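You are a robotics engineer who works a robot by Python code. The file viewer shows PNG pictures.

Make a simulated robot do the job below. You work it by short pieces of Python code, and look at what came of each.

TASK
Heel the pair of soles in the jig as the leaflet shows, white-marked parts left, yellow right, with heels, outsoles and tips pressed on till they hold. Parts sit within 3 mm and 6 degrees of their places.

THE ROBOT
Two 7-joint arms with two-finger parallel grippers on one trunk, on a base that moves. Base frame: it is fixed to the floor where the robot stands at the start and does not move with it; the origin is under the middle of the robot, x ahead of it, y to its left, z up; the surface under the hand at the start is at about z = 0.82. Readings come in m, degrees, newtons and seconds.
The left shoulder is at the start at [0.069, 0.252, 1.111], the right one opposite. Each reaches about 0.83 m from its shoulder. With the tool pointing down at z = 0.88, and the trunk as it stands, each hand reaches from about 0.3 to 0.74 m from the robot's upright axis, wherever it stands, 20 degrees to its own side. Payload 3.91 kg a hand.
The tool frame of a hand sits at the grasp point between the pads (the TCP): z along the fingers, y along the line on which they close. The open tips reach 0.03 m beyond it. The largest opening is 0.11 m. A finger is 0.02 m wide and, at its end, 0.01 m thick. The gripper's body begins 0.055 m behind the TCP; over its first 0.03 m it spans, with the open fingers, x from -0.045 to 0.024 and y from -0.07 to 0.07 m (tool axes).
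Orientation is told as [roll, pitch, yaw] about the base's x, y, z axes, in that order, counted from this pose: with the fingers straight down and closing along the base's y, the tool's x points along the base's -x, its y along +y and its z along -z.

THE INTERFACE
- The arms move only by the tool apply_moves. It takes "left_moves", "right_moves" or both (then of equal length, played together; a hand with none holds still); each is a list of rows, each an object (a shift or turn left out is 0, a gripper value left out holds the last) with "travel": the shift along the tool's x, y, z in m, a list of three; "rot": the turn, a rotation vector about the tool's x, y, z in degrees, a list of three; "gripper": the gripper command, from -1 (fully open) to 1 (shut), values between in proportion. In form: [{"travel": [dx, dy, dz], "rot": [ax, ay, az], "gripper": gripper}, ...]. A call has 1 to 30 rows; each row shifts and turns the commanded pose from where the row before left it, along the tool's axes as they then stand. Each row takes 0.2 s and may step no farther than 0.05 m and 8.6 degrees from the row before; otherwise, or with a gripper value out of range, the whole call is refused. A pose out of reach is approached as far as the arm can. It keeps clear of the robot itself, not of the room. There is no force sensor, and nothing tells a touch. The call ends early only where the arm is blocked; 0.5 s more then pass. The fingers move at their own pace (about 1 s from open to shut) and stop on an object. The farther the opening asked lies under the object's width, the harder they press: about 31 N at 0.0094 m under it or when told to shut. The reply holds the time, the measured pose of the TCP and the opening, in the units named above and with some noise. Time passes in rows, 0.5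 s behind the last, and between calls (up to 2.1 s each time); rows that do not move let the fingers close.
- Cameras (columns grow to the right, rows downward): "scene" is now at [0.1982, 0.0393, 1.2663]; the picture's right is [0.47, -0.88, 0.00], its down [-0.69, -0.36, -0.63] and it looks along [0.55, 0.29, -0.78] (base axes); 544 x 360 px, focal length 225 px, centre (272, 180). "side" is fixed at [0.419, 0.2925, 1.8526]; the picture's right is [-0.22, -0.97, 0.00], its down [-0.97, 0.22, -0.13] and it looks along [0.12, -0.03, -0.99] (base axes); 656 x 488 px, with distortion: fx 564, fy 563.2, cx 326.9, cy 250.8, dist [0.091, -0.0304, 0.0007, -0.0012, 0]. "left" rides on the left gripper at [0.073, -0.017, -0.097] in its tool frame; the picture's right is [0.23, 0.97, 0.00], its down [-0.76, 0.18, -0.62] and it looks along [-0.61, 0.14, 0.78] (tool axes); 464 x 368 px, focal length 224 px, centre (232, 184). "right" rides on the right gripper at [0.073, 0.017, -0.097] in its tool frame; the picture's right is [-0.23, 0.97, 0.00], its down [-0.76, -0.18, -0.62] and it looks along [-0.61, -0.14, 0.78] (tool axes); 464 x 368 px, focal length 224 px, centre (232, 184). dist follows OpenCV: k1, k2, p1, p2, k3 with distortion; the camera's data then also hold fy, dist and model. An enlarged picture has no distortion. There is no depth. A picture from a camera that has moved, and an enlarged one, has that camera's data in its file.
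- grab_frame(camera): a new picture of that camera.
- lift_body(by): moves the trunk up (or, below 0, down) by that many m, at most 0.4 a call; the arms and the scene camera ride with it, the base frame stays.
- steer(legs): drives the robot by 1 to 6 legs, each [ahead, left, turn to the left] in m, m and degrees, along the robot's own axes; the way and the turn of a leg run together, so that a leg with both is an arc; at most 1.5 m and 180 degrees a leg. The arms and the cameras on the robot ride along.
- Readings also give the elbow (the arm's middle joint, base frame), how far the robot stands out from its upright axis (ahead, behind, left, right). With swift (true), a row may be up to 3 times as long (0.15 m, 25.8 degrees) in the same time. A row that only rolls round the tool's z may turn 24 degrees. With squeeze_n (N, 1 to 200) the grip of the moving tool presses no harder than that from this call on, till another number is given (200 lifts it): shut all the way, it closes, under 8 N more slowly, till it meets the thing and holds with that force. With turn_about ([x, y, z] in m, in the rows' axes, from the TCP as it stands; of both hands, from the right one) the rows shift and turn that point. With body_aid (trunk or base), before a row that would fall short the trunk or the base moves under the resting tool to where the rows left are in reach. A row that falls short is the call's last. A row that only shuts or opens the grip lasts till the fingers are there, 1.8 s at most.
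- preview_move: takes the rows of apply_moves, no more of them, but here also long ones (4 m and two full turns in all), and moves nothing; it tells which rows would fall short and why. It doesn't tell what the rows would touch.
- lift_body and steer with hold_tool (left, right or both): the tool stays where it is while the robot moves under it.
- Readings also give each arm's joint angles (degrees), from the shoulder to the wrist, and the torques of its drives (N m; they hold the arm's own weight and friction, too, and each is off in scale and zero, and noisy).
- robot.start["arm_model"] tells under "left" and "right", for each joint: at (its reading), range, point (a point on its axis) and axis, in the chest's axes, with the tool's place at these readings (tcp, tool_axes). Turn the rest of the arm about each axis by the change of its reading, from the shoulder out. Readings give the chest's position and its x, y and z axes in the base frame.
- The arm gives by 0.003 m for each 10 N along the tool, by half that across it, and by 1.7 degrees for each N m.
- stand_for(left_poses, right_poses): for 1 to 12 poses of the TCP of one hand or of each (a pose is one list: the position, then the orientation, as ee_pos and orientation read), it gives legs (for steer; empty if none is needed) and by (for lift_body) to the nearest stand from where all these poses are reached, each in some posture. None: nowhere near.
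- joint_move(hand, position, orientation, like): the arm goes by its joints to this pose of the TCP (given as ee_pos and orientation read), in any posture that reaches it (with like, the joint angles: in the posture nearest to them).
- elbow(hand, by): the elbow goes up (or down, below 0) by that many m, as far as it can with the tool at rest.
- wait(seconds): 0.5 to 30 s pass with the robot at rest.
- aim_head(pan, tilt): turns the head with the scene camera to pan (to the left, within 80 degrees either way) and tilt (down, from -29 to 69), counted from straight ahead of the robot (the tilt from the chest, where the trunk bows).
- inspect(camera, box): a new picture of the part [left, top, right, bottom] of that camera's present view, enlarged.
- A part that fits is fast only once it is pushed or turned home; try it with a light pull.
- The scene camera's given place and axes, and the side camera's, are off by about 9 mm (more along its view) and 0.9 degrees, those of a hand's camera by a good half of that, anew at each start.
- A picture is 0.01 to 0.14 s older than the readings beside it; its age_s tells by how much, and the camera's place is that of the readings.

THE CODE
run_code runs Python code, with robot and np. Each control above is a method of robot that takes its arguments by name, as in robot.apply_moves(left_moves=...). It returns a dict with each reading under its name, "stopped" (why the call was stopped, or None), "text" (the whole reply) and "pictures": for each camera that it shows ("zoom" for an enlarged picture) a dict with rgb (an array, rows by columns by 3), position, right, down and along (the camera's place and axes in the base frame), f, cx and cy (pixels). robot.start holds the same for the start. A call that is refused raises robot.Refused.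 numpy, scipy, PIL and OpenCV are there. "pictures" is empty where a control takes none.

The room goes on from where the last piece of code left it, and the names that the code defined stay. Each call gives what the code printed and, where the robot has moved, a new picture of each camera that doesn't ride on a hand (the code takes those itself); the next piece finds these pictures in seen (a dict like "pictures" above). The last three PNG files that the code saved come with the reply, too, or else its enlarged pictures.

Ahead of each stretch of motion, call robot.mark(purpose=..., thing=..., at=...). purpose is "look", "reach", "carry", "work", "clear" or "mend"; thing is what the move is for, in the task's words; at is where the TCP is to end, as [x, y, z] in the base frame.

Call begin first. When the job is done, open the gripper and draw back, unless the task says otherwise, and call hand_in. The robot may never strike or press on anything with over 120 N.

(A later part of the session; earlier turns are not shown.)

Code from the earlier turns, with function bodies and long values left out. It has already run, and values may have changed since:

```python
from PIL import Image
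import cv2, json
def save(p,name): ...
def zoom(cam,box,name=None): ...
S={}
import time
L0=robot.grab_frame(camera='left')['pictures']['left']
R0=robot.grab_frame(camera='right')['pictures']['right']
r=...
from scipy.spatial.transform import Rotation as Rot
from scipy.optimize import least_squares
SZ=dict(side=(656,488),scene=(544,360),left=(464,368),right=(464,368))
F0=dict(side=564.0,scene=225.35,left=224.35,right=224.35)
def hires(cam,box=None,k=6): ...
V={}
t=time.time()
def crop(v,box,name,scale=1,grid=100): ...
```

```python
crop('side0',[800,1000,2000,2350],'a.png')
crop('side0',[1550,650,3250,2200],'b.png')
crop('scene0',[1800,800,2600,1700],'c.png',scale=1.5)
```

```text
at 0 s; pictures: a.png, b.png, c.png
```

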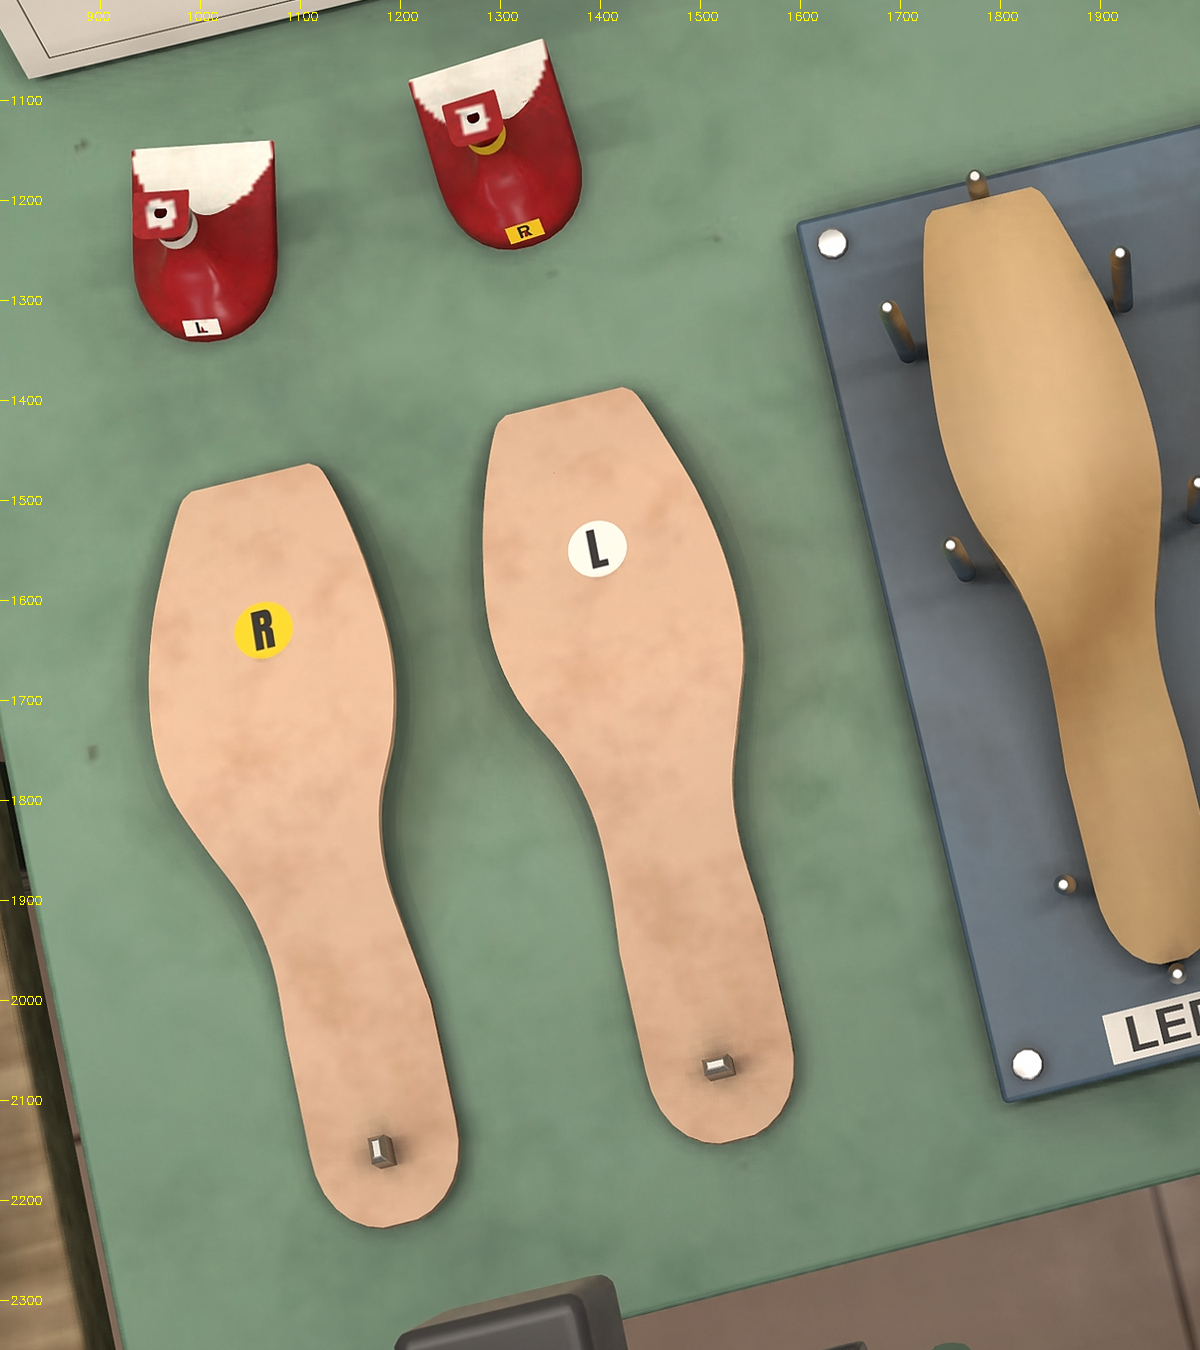

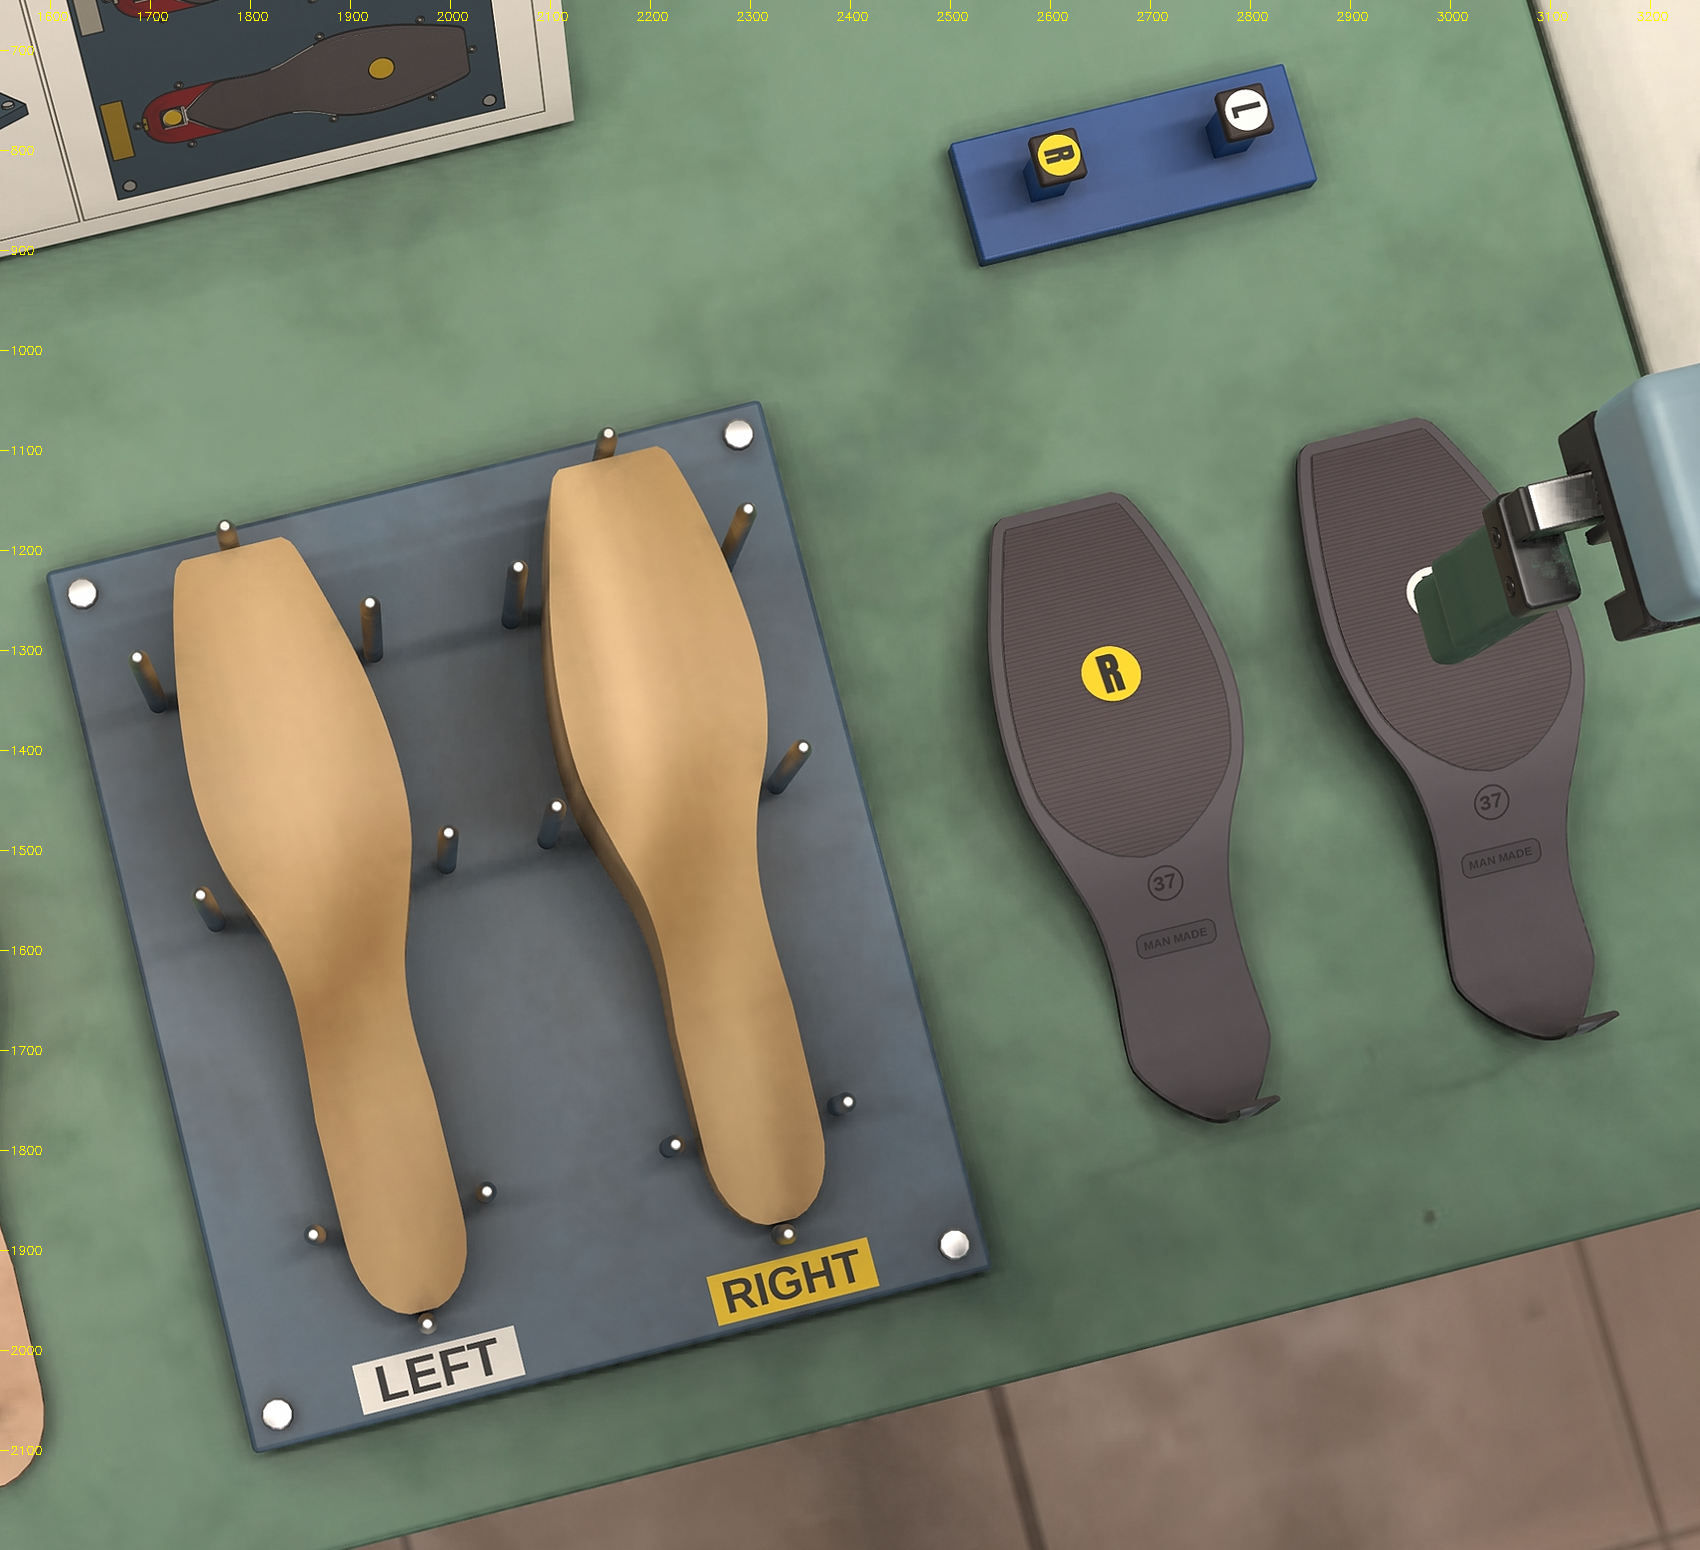

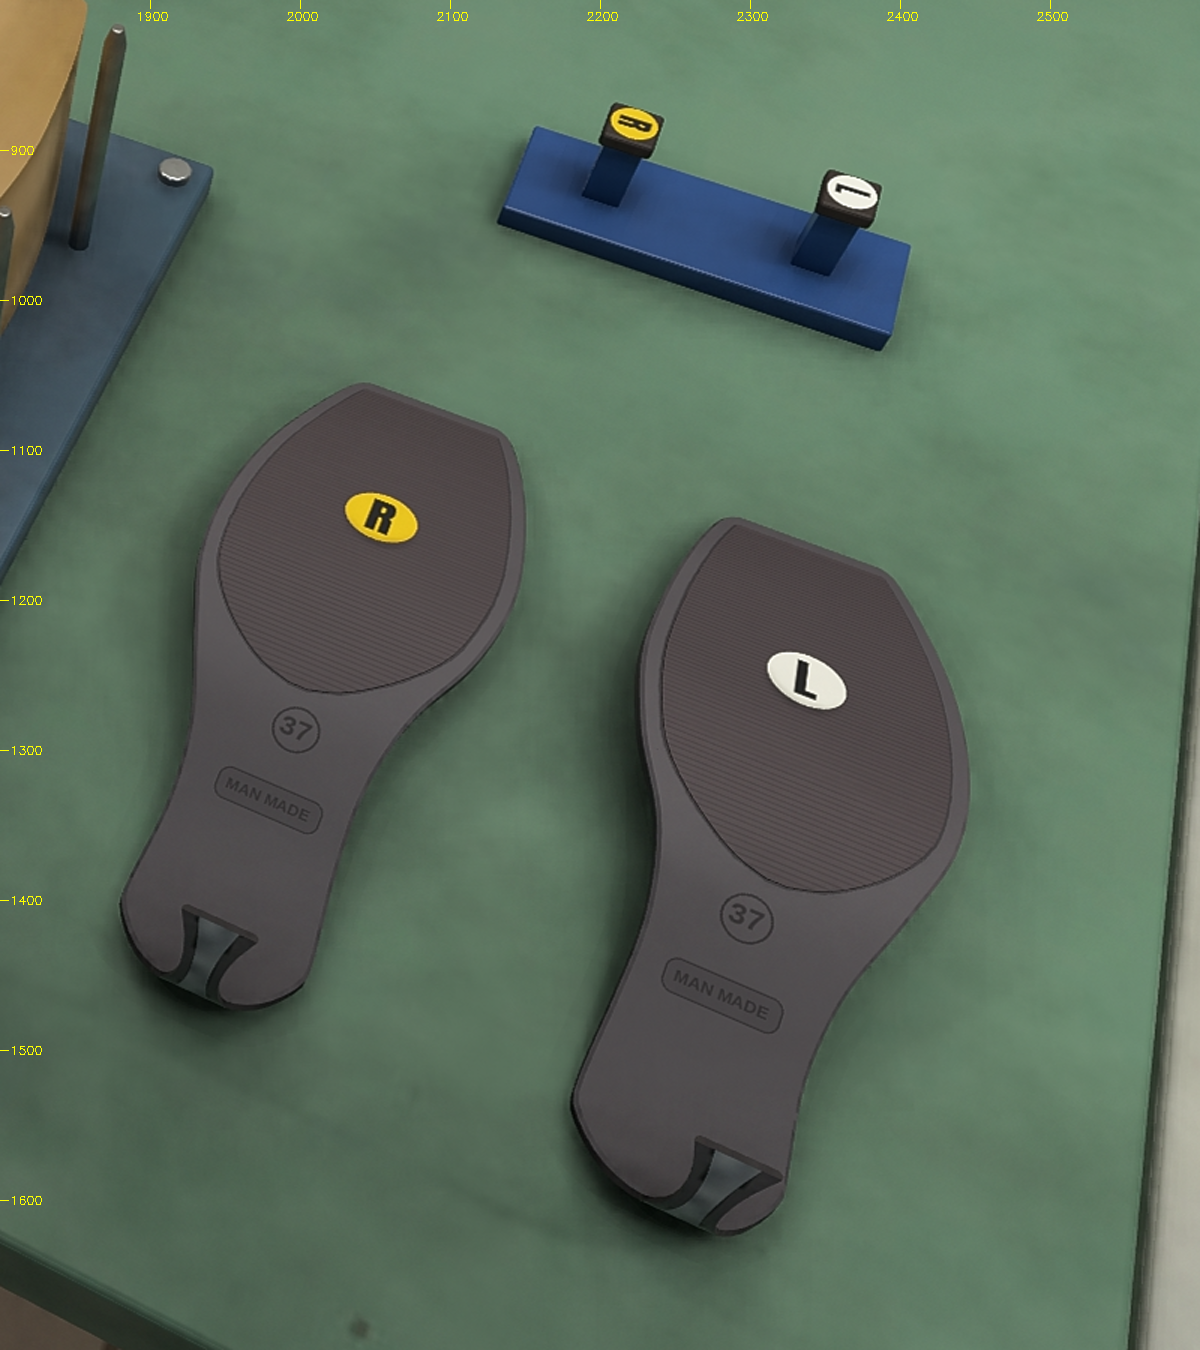

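```python
from scipy import ndimage as ndi
OBS={}
OBS['side0']=dict(sFL=(1632,1243),sFR=(2288,1084),sNL=(1827,2064),sNR=(2504,1894),Lt0=(1775,1176),Lt_l=(1687,1307),Lt_r=(1920,1253),Lb_l=(1750,1545),Lb_r=(1998,1482),Lh_l=(1863,1885),Lh_r=(2037,1842),Lh0=(1977,1974),
 Rt0=(2158,1083),Rt_l=(2068,1217),Rt_r=(2298,1159),Rb_l=(2106,1456),Rb_r=(2353,1397),Rh_l=(2226,1795),Rh_r=(2398,1752),Rh0=(2338,1884),tipR=(2609,805),tipL=(2796,759),outR=(2661,1323),outR37=(2715,1533),outL37=(3041,1452),insR=(1063,1630),insL=(1397,1548),pegR=(1176,2150),pegL=(1516,2065),holeL=(960,1213),holeR=(1273,1118))
OBS['scene0']=dict(sNL=(1165,1155),sNR=(1654,1388),sFR=(1916,912),Lt0=(1585,680),Lt_l=(1480,692),Lt_r=(1622,738),Lb_l=(1392,795),Lb_r=(1552,851),Lh_l=(1278,1046),Lh_r=(1394,1095),Lh0=(1285,1143),Rt0=(1829,757),Rt_l=(1718,770),Rt_r=(1879,820),Rb_l=(1625,877),Rb_r=(1803,942),Rh_l=(1527,1154),Rh_r=(1658,1211),Rh0=(1546,1263),insR=(1093,738),insL=(1262,801),pegR=(848,949),pegL=(1029,1033),holeL=(1242,564),holeR=(1402,605),tipR=(2222.7,882.7),tipL=(2368,928),outR=(2054,1144.7),outL=(2338,1253.3),outR37=(1997.3,1286.7),outL37=(2298,1412.7))
OBS['left0']=dict(sNR=(473,304),sNL=(1161,466),sFL=(1095,1081),Rh0=(622,412),Rh_r=(540,511),Rh_l=(714,549),Rb_r=(496,855),Lh0=(988,496),Lh_r=(898,589),Lh_l=(1061,625),Lb_l=(1036,956),Lt_l=(1028,1117),Lt_r=(841,1084),Lt0=(939,1159),insL=(1329,983),insR=(1570,1028),pegL=(1418,593),pegR=(1704,661),holeR=(1280,1256),holeL=(1489,1281))
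OBS['right0']=dict(Rb_r=(2422,408),Rt_r=(2358,755),Rt0=(2480,843),Rt_l=(2708,678),outR=(1781,501),outL=(1374,605),outR37=(1754,186),outL37=(1302,319),tipR=(1749,1058),tipL=(1559,1095))
def ref_spot(v,uv,r=7,dark=False):
    im=V[v]['rgb']; u,w=uv
    for it in range(2):
        x0,y0=int(u)-r,int(w)-r
        c=im[y0:y0+2*r+1,x0:x0+2*r+1].astype(float).min(2)
        if dark: c=255-c
        yy,xx=np.mgrid[y0:y0+2*r+1,x0:x0+2*r+1]+0.5
        m=np.hypot(xx-u,yy-w)<=r
        hi=c[np.hypot(xx-u,yy-w)<=r*0.6].max(); lo=np.median(c[m&(np.hypot(xx-u,yy-w)>r*0.75)])
        wt=np.clip((c-lo)/(hi-lo+1e-6)-0.35,0,0.3)*m
        lab,n=ndi.label(wt>0); k=lab[np.unravel_index(np.argmax(c*(np.hypot(xx-u,yy-w)<=r*0.6)),c.shape)]
        wt=wt*(lab==k)
        u,w=(wt*xx).sum()/wt.sum(),(wt*yy).sum()/wt.sum()
    return (u,w)
def ref_disc(v,uv,r=55,ret=False):
    im=V[v]['rgb']; x0,y0=max(0,int(uv[0])-r),max(0,int(uv[1])-r)
    c=im[y0:y0+2*r+1,x0:x0+2*r+1].astype(float)
    yy,xx=np.mgrid[y0:y0+c.shape[0],x0:x0+c.shape[1]]+0.5
    d=np.hypot(xx-uv[0],yy-uv[1]); cen=c[d<r*0.3]; col=np.median(cen[cen.sum(1)>=np.percentile(cen.sum(1),70)],0)
    e=np.linalg.norm(c-col,axis=2); bg=np.percentile(e[(d>r*0.85)&(d<r)],30)
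    m=e<bg*0.5; m=ndi.binary_fill_holes(ndi.binary_closing(m,iterations=1)); lab,n=ndi.label(m)
    k=np.bincount(lab[(d<r*0.35)&(lab>0)]).argmax(); m=(lab==k)
    cs,_=cv2.findContours(m.astype(np.uint8),cv2.RETR_EXTERNAL,cv2.CHAIN_APPROX_NONE)
    hull=cv2.convexHull(max(cs,key=len)); m2=np.zeros(m.shape,np.uint8); cv2.fillConvexPoly(m2,hull,1); m=m2>0
    if ret: return xx[m].mean(),yy[m].mean(),m.sum()
    return (xx[m].mean(),yy[m].mean())
def sheet(v,obs,name,r=24,s=4,cols=8):
    tiles=[]
    for k,uv in obs.items():
        x0,y0=int(uv[0])-r,int(uv[1])-r
        c=crop(v,[x0,y0,x0+2*r,y0+2*r],None,scale=s,grid=0)
        X,Y=int(round((uv[0]-x0)*s-0.5)),int(round((uv[1]-y0)*s-0.5))
        cv2.drawMarker(c,(X,Y),(255,0,255),cv2.MARKER_CROSS,9,1); cv2.putText(c,k,(2,12),0,0.45,(0,255,255),1)
        tiles.append(c)
    while len(tiles)%cols: tiles.append(np.zeros_like(tiles[0]))
    out=np.vstack([np.hstack(tiles[i:i+cols]) for i in range(0,len(tiles),cols)])
    if name: Image.fromarray(out).save(name)
    return out
for v in OBS:
    for k,uv in OBS[v].items():
        if k[0] in 'LR': n=ref_spot(v,uv,r=10 if v=='right0' else (5 if v=='scene0' else 7))
        elif k in('insL','insR','outL','outR'): n=ref_disc(v,uv,r=dict(side0=42,scene0=34,left0=32,right0=50)[v])
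        elif k in('tipL','tipR'): n=ref_disc(v,uv,r=dict(side0=28,scene0=22,right0=28)[v])
        elif k.startswith('hole'): n=ref_spot(v,uv,r=dict(side0=9,scene0=5,left0=6)[v],dark=True)
        else: n=uv
        if np.hypot(n[0]-uv[0],n[1]-uv[1])>2: print(v,k,uv,n)
        OBS[v][k]=n
sheet('side0',OBS['side0'],'a.png');sheet('scene0',OBS['scene0'],'b.png')
Image.fromarray(np.vstack([sheet('left0',OBS['left0'],None),sheet('right0',OBS['right0'],None)])).save('c.png')
```

```text
right0 Rt_r (2358, 755) (np.float64(2356.3169584493203), np.float64(753.2946171928515))
right0 Rt0 (2480, 843) (np.float64(2478.3044239285796), np.float64(840.8976766386736))
right0 Rt_l (2708, 678) (np.float64(2704.7159682824927), np.float64(677.0186772988717))
at 0 s; pictures: a.png, b.png, c.png
```

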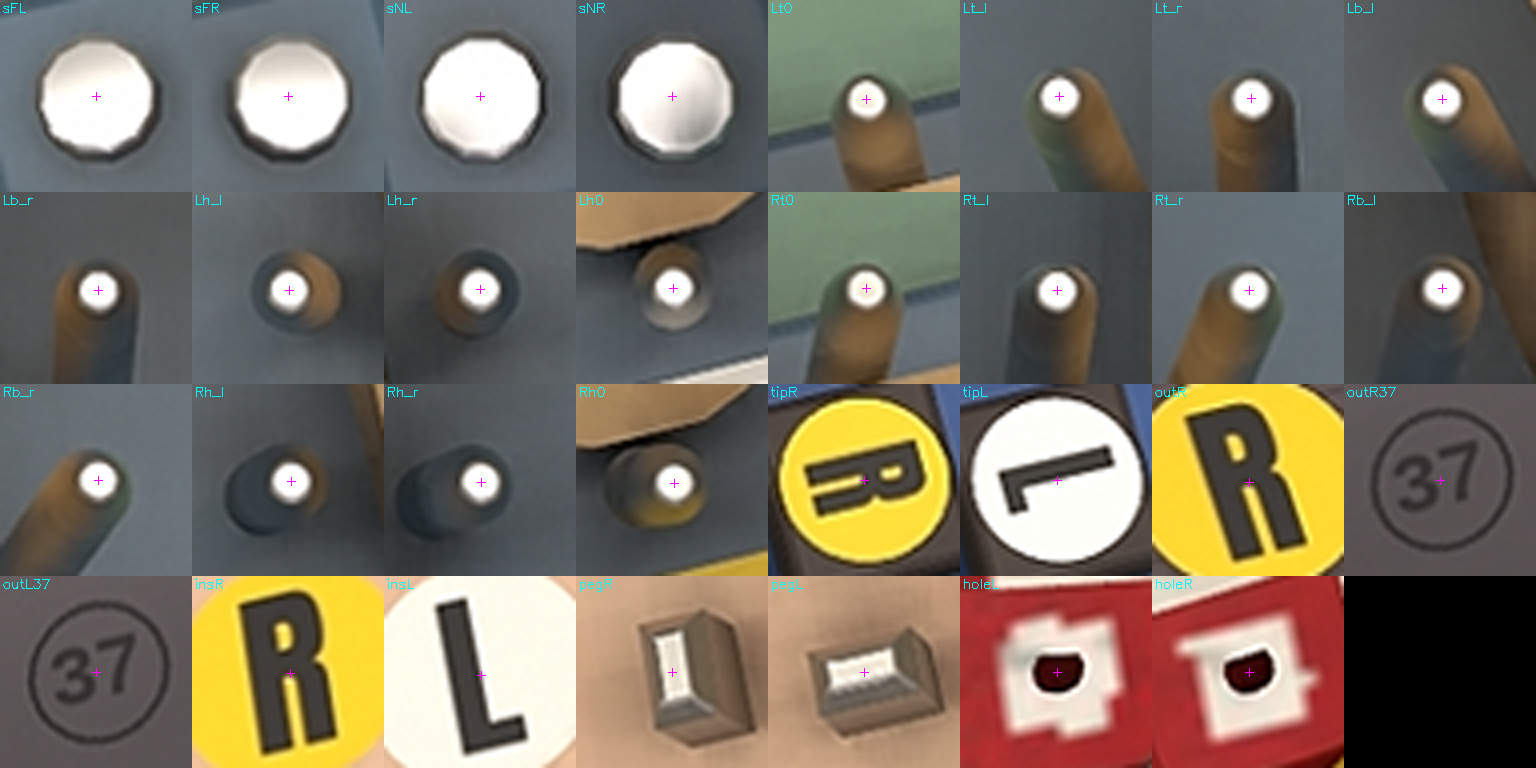

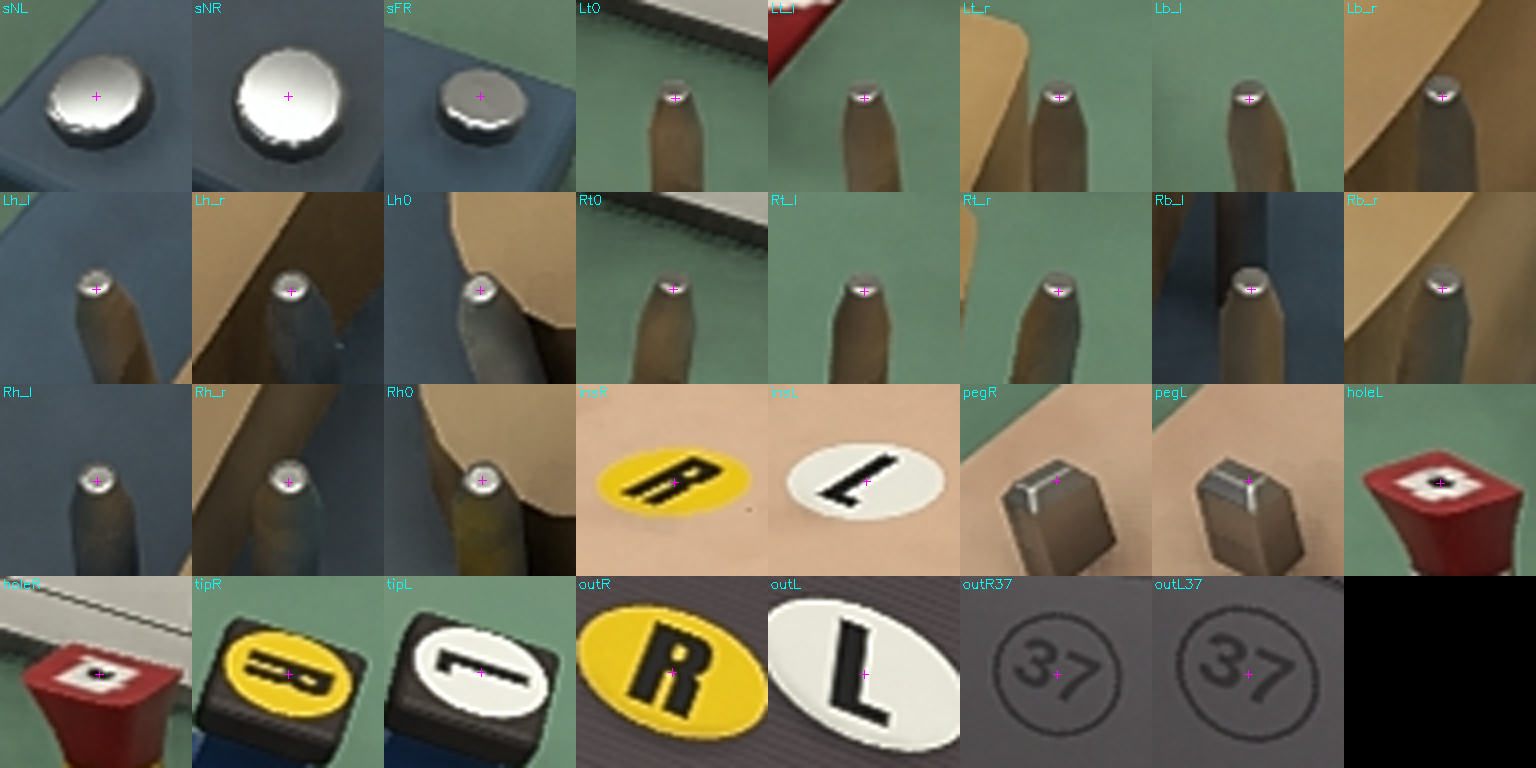

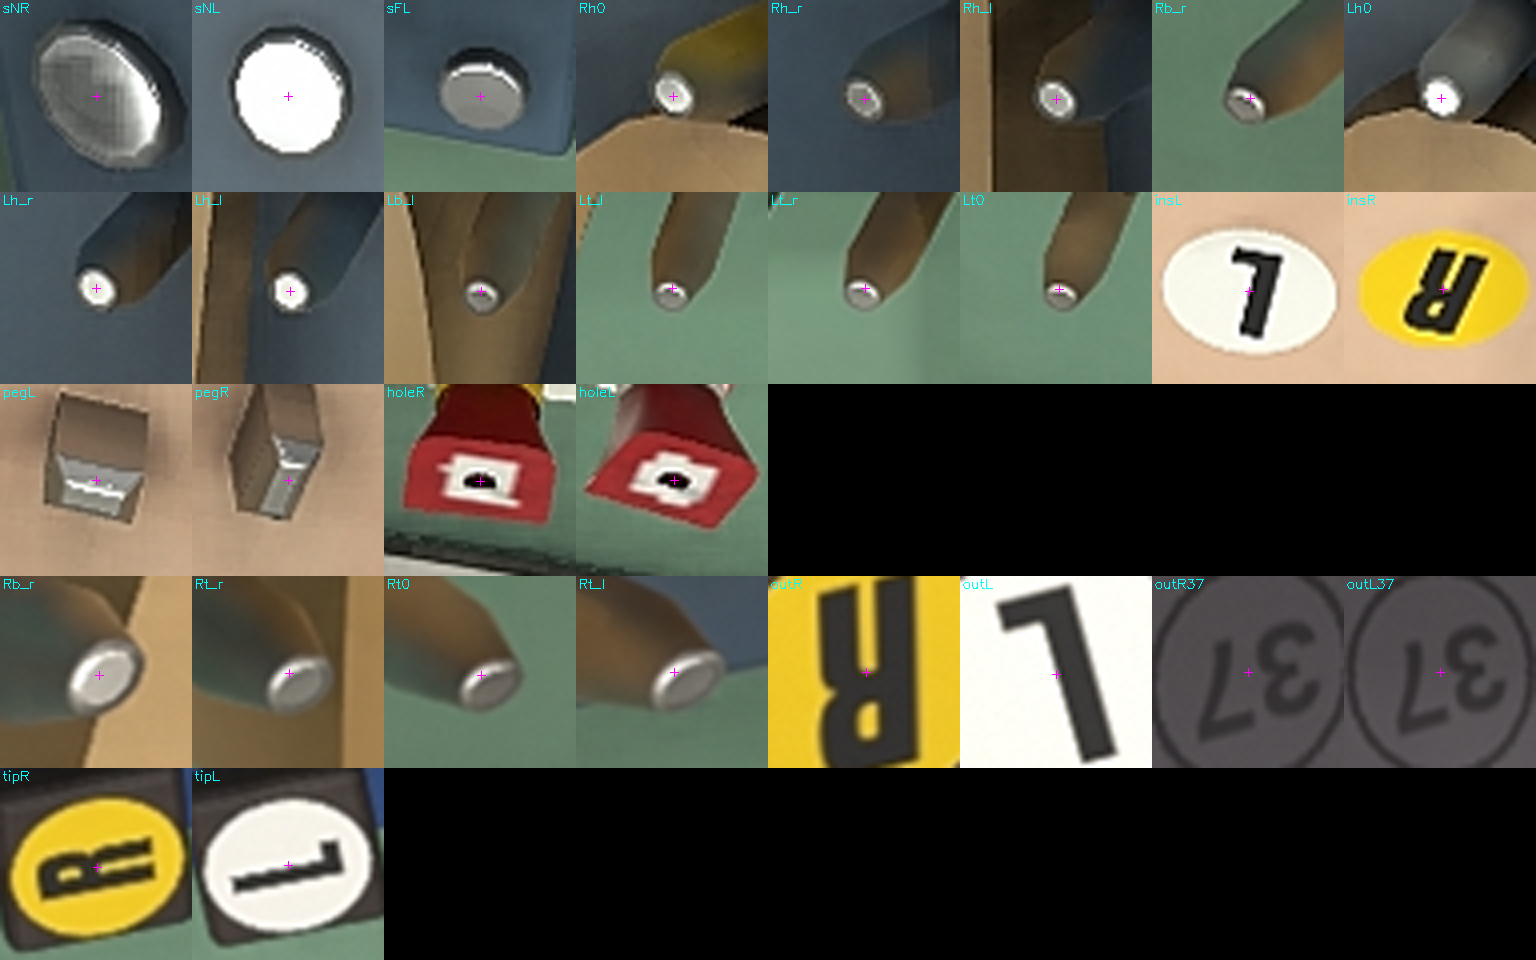

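```python
def adj(v,k,dx,dy): OBS[v][k]=(OBS[v][k][0]+dx,OBS[v][k][1]+dy)
for k in 'Lt0 Lt_l Lt_r Lb_l Lb_r Rt0 Rt_l Rt_r Rb_l Rb_r'.split(): adj('scene0',k,0,-1.4)
for k in 'Lh_l Lh_r Rh_l Rh_r Lh0'.split(): adj('scene0',k,0,-0.8)
for k,d in dict(Rb_r=(-1.3,1.7),Lb_l=(0,1.5),Lt_l=(-.3,2),Lt_r=(-.5,1.8),Lt0=(.3,1.7),sNL=(.5,-.5),sNR=(.3,-.3),sFL=(.5,-.3),pegL=(-.3,3.5),pegR=(-1,1)).items(): adj('left0',k,*d)
for k,d in dict(Rb_r=(1.5,.5),Rt_r=(2.5,2.5),Rt0=(2,2.5),Rt_l=(3,2),outR37=(1,.5),outL37=(.5,0)).items(): adj('right0',k,*d)
adj('side0','pegR',0,-1.2);adj('side0','pegL',-1,-1.2);adj('scene0','pegR',-2,-1.2);adj('scene0','pegL',-3,-1.5);adj('scene0','sFR',.5,.3)
adj('side0','outR37',.5,0);adj('side0','outL37',.5,0);adj('side0','sFR',.8,0);adj('side0','sNR',.7,0);adj('side0','sNL',.3,0)
def orth(R):
    u,s,vt=np.linalg.svd(R); return u@vt
def nomcam(v):
    p=V[v]; return orth(np.c_[p['right'],p['down'],p['along']]),np.array(p['position'],float)
CAL={c:np.zeros(6) for c in SZ}   # camera-frame corrections (t, rotvec)
VN={}  # per view noise corrections
def camof(v,cal=None,vn=None):
    R,t=nomcam(v); c=(cal or CAL)[V[v]['cam']]
    n=(vn if vn is not None else VN).get(v,np.zeros(6))
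    t=t+R@c[:3]+n[:3]; R=Rot.from_rotvec(n[3:]).as_matrix()@R@Rot.from_rotvec(c[3:]).as_matrix()
    return R,t
def proj(v,X,cam=None):
    R,t=cam or camof(v); p=V[v]; Y=(np.atleast_2d(X)-t)@R
    uv=np.c_[p['f']*Y[:,0]/Y[:,2]+p['cx'],p['f']*Y[:,1]/Y[:,2]+p['cy']]
    return uv[0] if np.ndim(X)==1 else uv
def ray(v,uv):
    R,t=camof(v); p=V[v]; uv=np.array(uv,float)
    d=np.stack([(uv[...,0]-p['cx'])/p['f'],(uv[...,1]-p['cy'])/p['f'],np.ones(uv.shape[:-1])],-1)@R.T
    return t,d/np.linalg.norm(d,axis=-1,keepdims=True)
def onz(v,uv,z):
    t,d=ray(v,uv); return t+d*((z-t[2])/d[...,2])[...,None]
def tri(obs,verbose=False):
    A=np.zeros((3,3));b=np.zeros(3)
    for v,uv in obs.items():
        t,d=ray(v,uv); P=np.eye(3)-np.outer(d,d); A+=P; b+=P@t
    X=np.linalg.solve(A,b)
    X=least_squares(lambda X:np.concatenate([proj(v,X)-uv for v,uv in obs.items()]),X,x_scale=1e-3).x
    if verbose: print(X,{v:np.round(proj(v,X)-uv,1).tolist() for v,uv in obs.items()})
    return X
PT={}
EXTRA=[]  # functions(P,cal,vn)->residuals
def ba(verbose=True):
    global CAL,VN
    names=sorted({k for v in OBS for k in OBS[v]}); names=[k for k in names if sum(k in OBS[v] for v in OBS)>=2]
    for k in names:
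        if k not in PT: PT[k]=tri({v:OBS[v][k] for v in OBS if k in OBS[v]})
    cams=list(SZ); views=[v for v in OBS if V[v]['cam']!='side']
    x0=np.concatenate([CAL[c] for c in cams]+[VN.get(v,np.zeros(6)) for v in views]+[PT[k] for k in names])
    def un(x):
        cal={c:x[6*i:6*i+6] for i,c in enumerate(cams)}; o=24
        vn={v:x[o+6*i:o+6*i+6] for i,v in enumerate(views)}; o+=6*len(views)
        P={k:x[o+3*i:o+3*i+3] for i,k in enumerate(names)}
        return cal,vn,P
    KS={v:[k for k in OBS[v] if k in names] for v in OBS}; UV={v:np.array([OBS[v][k] for k in KS[v]]) for v in OBS}
    def res(x):
        cal,vn,P=un(x); r=[]
        for v in OBS:
            if KS[v]: r.append(((proj(v,np.array([P[k] for k in KS[v]]),camof(v,cal,vn))-UV[v])/V[v].get('sig',0.6)).ravel())
        for c in cams:
            s=np.array([.005,.005,.008]+[np.radians(.55)]*3)*(0.6 if c in('left','right') else 1); r.append(cal[c]/s)
        for v in views: r.append(vn[v]/V[v].get('nsig',np.array([.0005]*3+[np.radians(.08)]*3)))
        r.append(np.array([P['sFL'][2]-P['sNL'][2],P['sFR'][2]-P['sNR'][2],P['sFL'][2]-P['sFR'][2],P['sNL'][2]-P['sNR'][2]]+[P['L'+k][2]-P['R'+k][2] for k in('t0','h0')]+[P['tipL'][2]-P['tipR'][2],P['holeL'][2]-P['holeR'][2]])/0.0002)
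        for f in EXTRA: r.append(f(P,cal,vn))
        return np.concatenate(r)
    s=least_squares(res,x0,x_scale=1e-3,loss='soft_l1',f_scale=2.5)
    cal,vn,P=un(s.x); CAL={c:cal[c].copy() for c in cal}; VN.update({v:vn[v].copy() for v in vn}); PT.update({k:P[k].copy() for k in P})
    if verbose:
        print('cost',s.cost)
        for c in cams: print(c,np.round(CAL[c][:3]*1000,1),np.round(np.degrees(CAL[c][3:]),2))
        for v in OBS:
            if not KS[v]: continue
            e=proj(v,np.array([PT[k] for k in KS[v]]))-UV[v]; n=np.linalg.norm(e,axis=1)
            print(v,'rms %.2f'%np.sqrt((n**2).mean()),[(KS[v][i],np.round(e[i],1).tolist()) for i in np.where(n>1.5*V[v].get('sig',0.6)/0.6)[0]], np.round(VN[v][:3]*1000,2) if v in VN else '',np.round(np.degrees(VN[v][3:]),2) if v in VN else '')
    return s
s=ba()
for k in PT: print(k,PT[k])
```

```text
cost 13.168226512859665
side [ 1.9 -0.6 -8.5] [0.33 0.04 0.05]
scene [ 1.4  0.8 11.6] [-0.13 -0.29 -0.36]
left [-1.4  3.1 -6.9] [ 0.27 -0.13 -0.3 ]
right [ 1.5 -4.5  3.5] [ 0.34 -0.28  0.09]
side0 rms 0.21 []  
scene0 rms 0.23 [] [ 0.02 -0.   -0.04] [-0.    0.    0.01]
left0 rms 0.25 [] [ 0.03 -0.03  0.1 ] [-0.02  0.01  0.01]
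right0 rms 0.10 [] [-0.05  0.05 -0.1 ] [-0.    0.02 -0.01]
Lb_l [0.5333 0.3267 0.9086]
Lb_r [0.5349 0.2542 0.9085]
Lh0 [0.401  0.2913 0.8565]
Lh_l [0.4339 0.3179 0.862 ]
Lh_r [0.4347 0.2655 0.8622]
Lt0 [0.6355 0.2968 0.9099]
Lt_l [0.6032 0.3294 0.9131]
Lt_r [0.6038 0.2613 0.9129]
Rb_l [0.5353 0.2226 0.9084]
Rb_r [0.536  0.1501 0.9084]
Rh0 [0.4027 0.1816 0.8564]
Rh_l [0.4355 0.2084 0.8623]
Rh_r [0.4364 0.1559 0.862 ]
Rt0 [0.6373 0.1832 0.9099]
Rt_l [0.6043 0.2177 0.913 ]
Rt_r [0.6061 0.1497 0.9128]
holeL [0.6883 0.5364 0.8696]
holeR [0.6957 0.4396 0.8696]
insL [0.5645 0.4339 0.8403]
insR [0.5629 0.5372 0.8404]
outL [ 0.5466 -0.0599  0.8427]
outL37 [ 0.4811 -0.0609  0.8375]
outR [0.5451 0.0435 0.8426]
outR37 [0.4794 0.0424 0.8376]
pegL [0.4057 0.4317 0.8368]
pegR [0.4042 0.535  0.8366]
sFL [0.6417 0.3447 0.8362]
sFR [0.6449 0.1356 0.8363]
sNL [0.3847 0.3409 0.8362]
sNR [0.388  0.1315 0.8363]
tipL [ 0.7045 -0.038   0.8565]
tipR [0.7036 0.0217 0.8565]
at 0 s; pictures: none, as the robot has not moved
```

```python
import matplotlib; matplotlib.use('Agg')
import matplotlib.pyplot as plt
def seg(v,seed,fn,box=None,op=1):
    im=V[v]['rgb']
    if box is None: box=[max(0,int(seed[0])-900),max(0,int(seed[1])-900),int(seed[0])+900,int(seed[1])+900]
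    c=cv2.GaussianBlur(im[box[1]:box[3],box[0]:box[2]].astype(np.float32),(0,0),0.8)
    m=fn(c[...,0],c[...,1],c[...,2])
    if op: m=ndi.binary_opening(m,iterations=op)
    lab,n=ndi.label(m); k=lab[int(seed[1])-box[1],int(seed[0])-box[0]]
    m=ndi.binary_fill_holes(lab==k)
    m=cv2.resize(cv2.GaussianBlur(m.astype(np.float32),(0,0),1.0),None,fx=2,fy=2,interpolation=cv2.INTER_LINEAR)>0.5
    cs,_=cv2.findContours(m.astype(np.uint8),cv2.RETR_EXTERNAL,cv2.CHAIN_APPROX_NONE)
    c=max(cs,key=len)[:,0,:].astype(float); c=(c+0.5)/2+box[:2]
    return c
for v,pts in dict(side0=[(1450,1800),(1545,1700),(1600,1700)],scene0=[(1180,900),(1230,900),(1260,930),(1450,850)],left0=[(1380,750),(1250,700)]).items():
    print(v,[V[v]['rgb'][y,x].tolist() for x,y in pts])
CT={}
CT['insL','side0']=seg('side0',(1450,1800),lambda r,g,b:(r>185)&(r>g))
CT['insR','side0']=seg('side0',(1120,1900),lambda r,g,b:(r>185)&(r>g))
CT['insL','scene0']=seg('scene0',(1180,900),lambda r,g,b:(r>160)&(r>g-3),box=[950,740,1370,1120])
CT['insR','scene0']=seg('scene0',(990,830),lambda r,g,b:(r>160)&(r>g-3),box=[780,690,1220,1030])
CT['insL','left0']=seg('left0',(1380,750),lambda r,g,b:(r>165)&(r>g-3))
CT['insR','left0']=seg('left0',(1640,800),lambda r,g,b:(r>165)&(r>g-3),box=[1450,560,1790,1120])
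def over(v,box,curves,name,scale=1,dots=False,grid=100):
    c=crop(v,box,None,scale=scale,grid=grid)
    cols=[(255,0,255),(0,255,255),(255,255,0),(0,255,0),(255,128,0),(80,160,255)]
    for i,cu in enumerate(curves):
        cu=np.array(cu,float)
        if cu.shape[-1]==3: cu=proj(v,cu)
        q=((np.atleast_2d(cu)-np.array([int(box[0]),int(box[1])]))*scale-0.5)
        q=np.clip(q,-5000,9000)
        if dots or len(q)==1:
            for a in q: cv2.circle(c,(int(round(a[0]*16)),int(round(a[1]*16))),24,cols[i%6],-1,cv2.LINE_AA,4)
        else: cv2.polylines(c,[np.round(q*16).astype(np.int32)],False,cols[i%6],1,cv2.LINE_AA,4)
    if name: Image.fromarray(c).save(name)
    return c
over('side0',[900,1350,1650,2280],[CT['insL','side0'],CT['insR','side0']],'a.png',1.3)
over('scene0',[780,680,1380,1120],[CT['insL','scene0'],CT['insR','scene0']],'b.png',2.5)
over('left0',[1200,490,1800,1130],[CT['insL','left0'],CT['insR','left0']],'c.png',2)
```

```text
Traceback (most recent call last):
  File "code13", line 2, in <module>
    import matplotlib; matplotlib.use('Agg')
    ^^^^^^^^^^^^^^^^^
ModuleNotFoundError: No module named 'matplotlib'
at 0 s; pictures: none, as the robot has not moved
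```

```python
def seg(v,seed,fn,box=None,op=1):
    im=V[v]['rgb']
    if box is None: box=[max(0,int(seed[0])-900),max(0,int(seed[1])-900),int(seed[0])+900,int(seed[1])+900]
    c=cv2.GaussianBlur(im[box[1]:box[3],box[0]:box[2]].astype(np.float32),(0,0),0.8)
    m=fn(c[...,0],c[...,1],c[...,2])
    if op: m=ndi.binary_opening(m,iterations=op)
    lab,n=ndi.label(m); k=lab[int(seed[1])-box[1],int(seed[0])-box[0]]
    m=ndi.binary_fill_holes(lab==k)
    m=cv2.resize(cv2.GaussianBlur(m.astype(np.float32),(0,0),1.0),None,fx=2,fy=2,interpolation=cv2.INTER_LINEAR)>0.5
    cs,_=cv2.findContours(m.astype(np.uint8),cv2.RETR_EXTERNAL,cv2.CHAIN_APPROX_NONE)
    c=max(cs,key=len)[:,0,:].astype(float); c=(c+0.5)/2+box[:2]
    return c
for v,pts in dict(side0=[(1450,1800),(1535,1700),(1560,1700)],scene0=[(1180,900),(1230,880),(1260,930),(1450,850)],left0=[(1380,750),(1250,700)]).items():
    print(v,[V[v]['rgb'][y,x].tolist() for x,y in pts])
CT={}
CT['insL','side0']=seg('side0',(1450,1800),lambda r,g,b:(r>185)&(r>g))
CT['insR','side0']=seg('side0',(1120,1900),lambda r,g,b:(r>185)&(r>g))
CT['insL','scene0']=seg('scene0',(1180,900),lambda r,g,b:(r>160)&(r>g-3),box=[950,740,1370,1120])
CT['insR','scene0']=seg('scene0',(990,830),lambda r,g,b:(r>160)&(r>g-3),box=[780,690,1220,1030])
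CT['insL','left0']=seg('left0',(1380,750),lambda r,g,b:(r>165)&(r>g-3))
CT['insR','left0']=seg('left0',(1640,800),lambda r,g,b:(r>165)&(r>g-3),box=[1450,560,1790,1120])
def over(v,box,curves,name,scale=1,dots=False,grid=100):
    c=crop(v,box,None,scale=scale,grid=grid)
    cols=[(255,0,255),(0,255,255),(255,255,0),(0,255,0),(255,128,0),(80,160,255)]
    for i,cu in enumerate(curves):
        cu=np.array(cu,float)
        if cu.shape[-1]==3: cu=proj(v,cu)
        q=((np.atleast_2d(cu)-np.array([int(box[0]),int(box[1])]))*scale-0.5)
        q=np.clip(q,-5000,9000)
        if dots or len(q)==1:
            for a in q: cv2.circle(c,(int(round(a[0]*16)),int(round(a[1]*16))),24,cols[i%6],-1,cv2.LINE_AA,4)
        else: cv2.polylines(c,[np.round(q*16).astype(np.int32)],False,cols[i%6],1,cv2.LINE_AA,4)
    if name: Image.fromarray(c).save(name)
    return c
over('side0',[900,1350,1650,2280],[CT['insL','side0'],CT['insR','side0']],'a.png',1.3)
over('scene0',[780,680,1380,1120],[CT['insL','scene0'],CT['insR','scene0']],'b.png',2.5)
over('left0',[1200,490,1800,1130],[CT['insL','left0'],CT['insR','left0']],'c.png',2)
```

```text
side0 [[229, 185, 152], [234, 186, 153], [108, 123, 100]]
scene0 [[204, 170, 140], [208, 174, 142], [85, 105, 81], [184, 155, 111]]
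left0 [[213, 180, 149], [116, 145, 120]]
at 0 s; pictures: a.png, b.png, c.png
```

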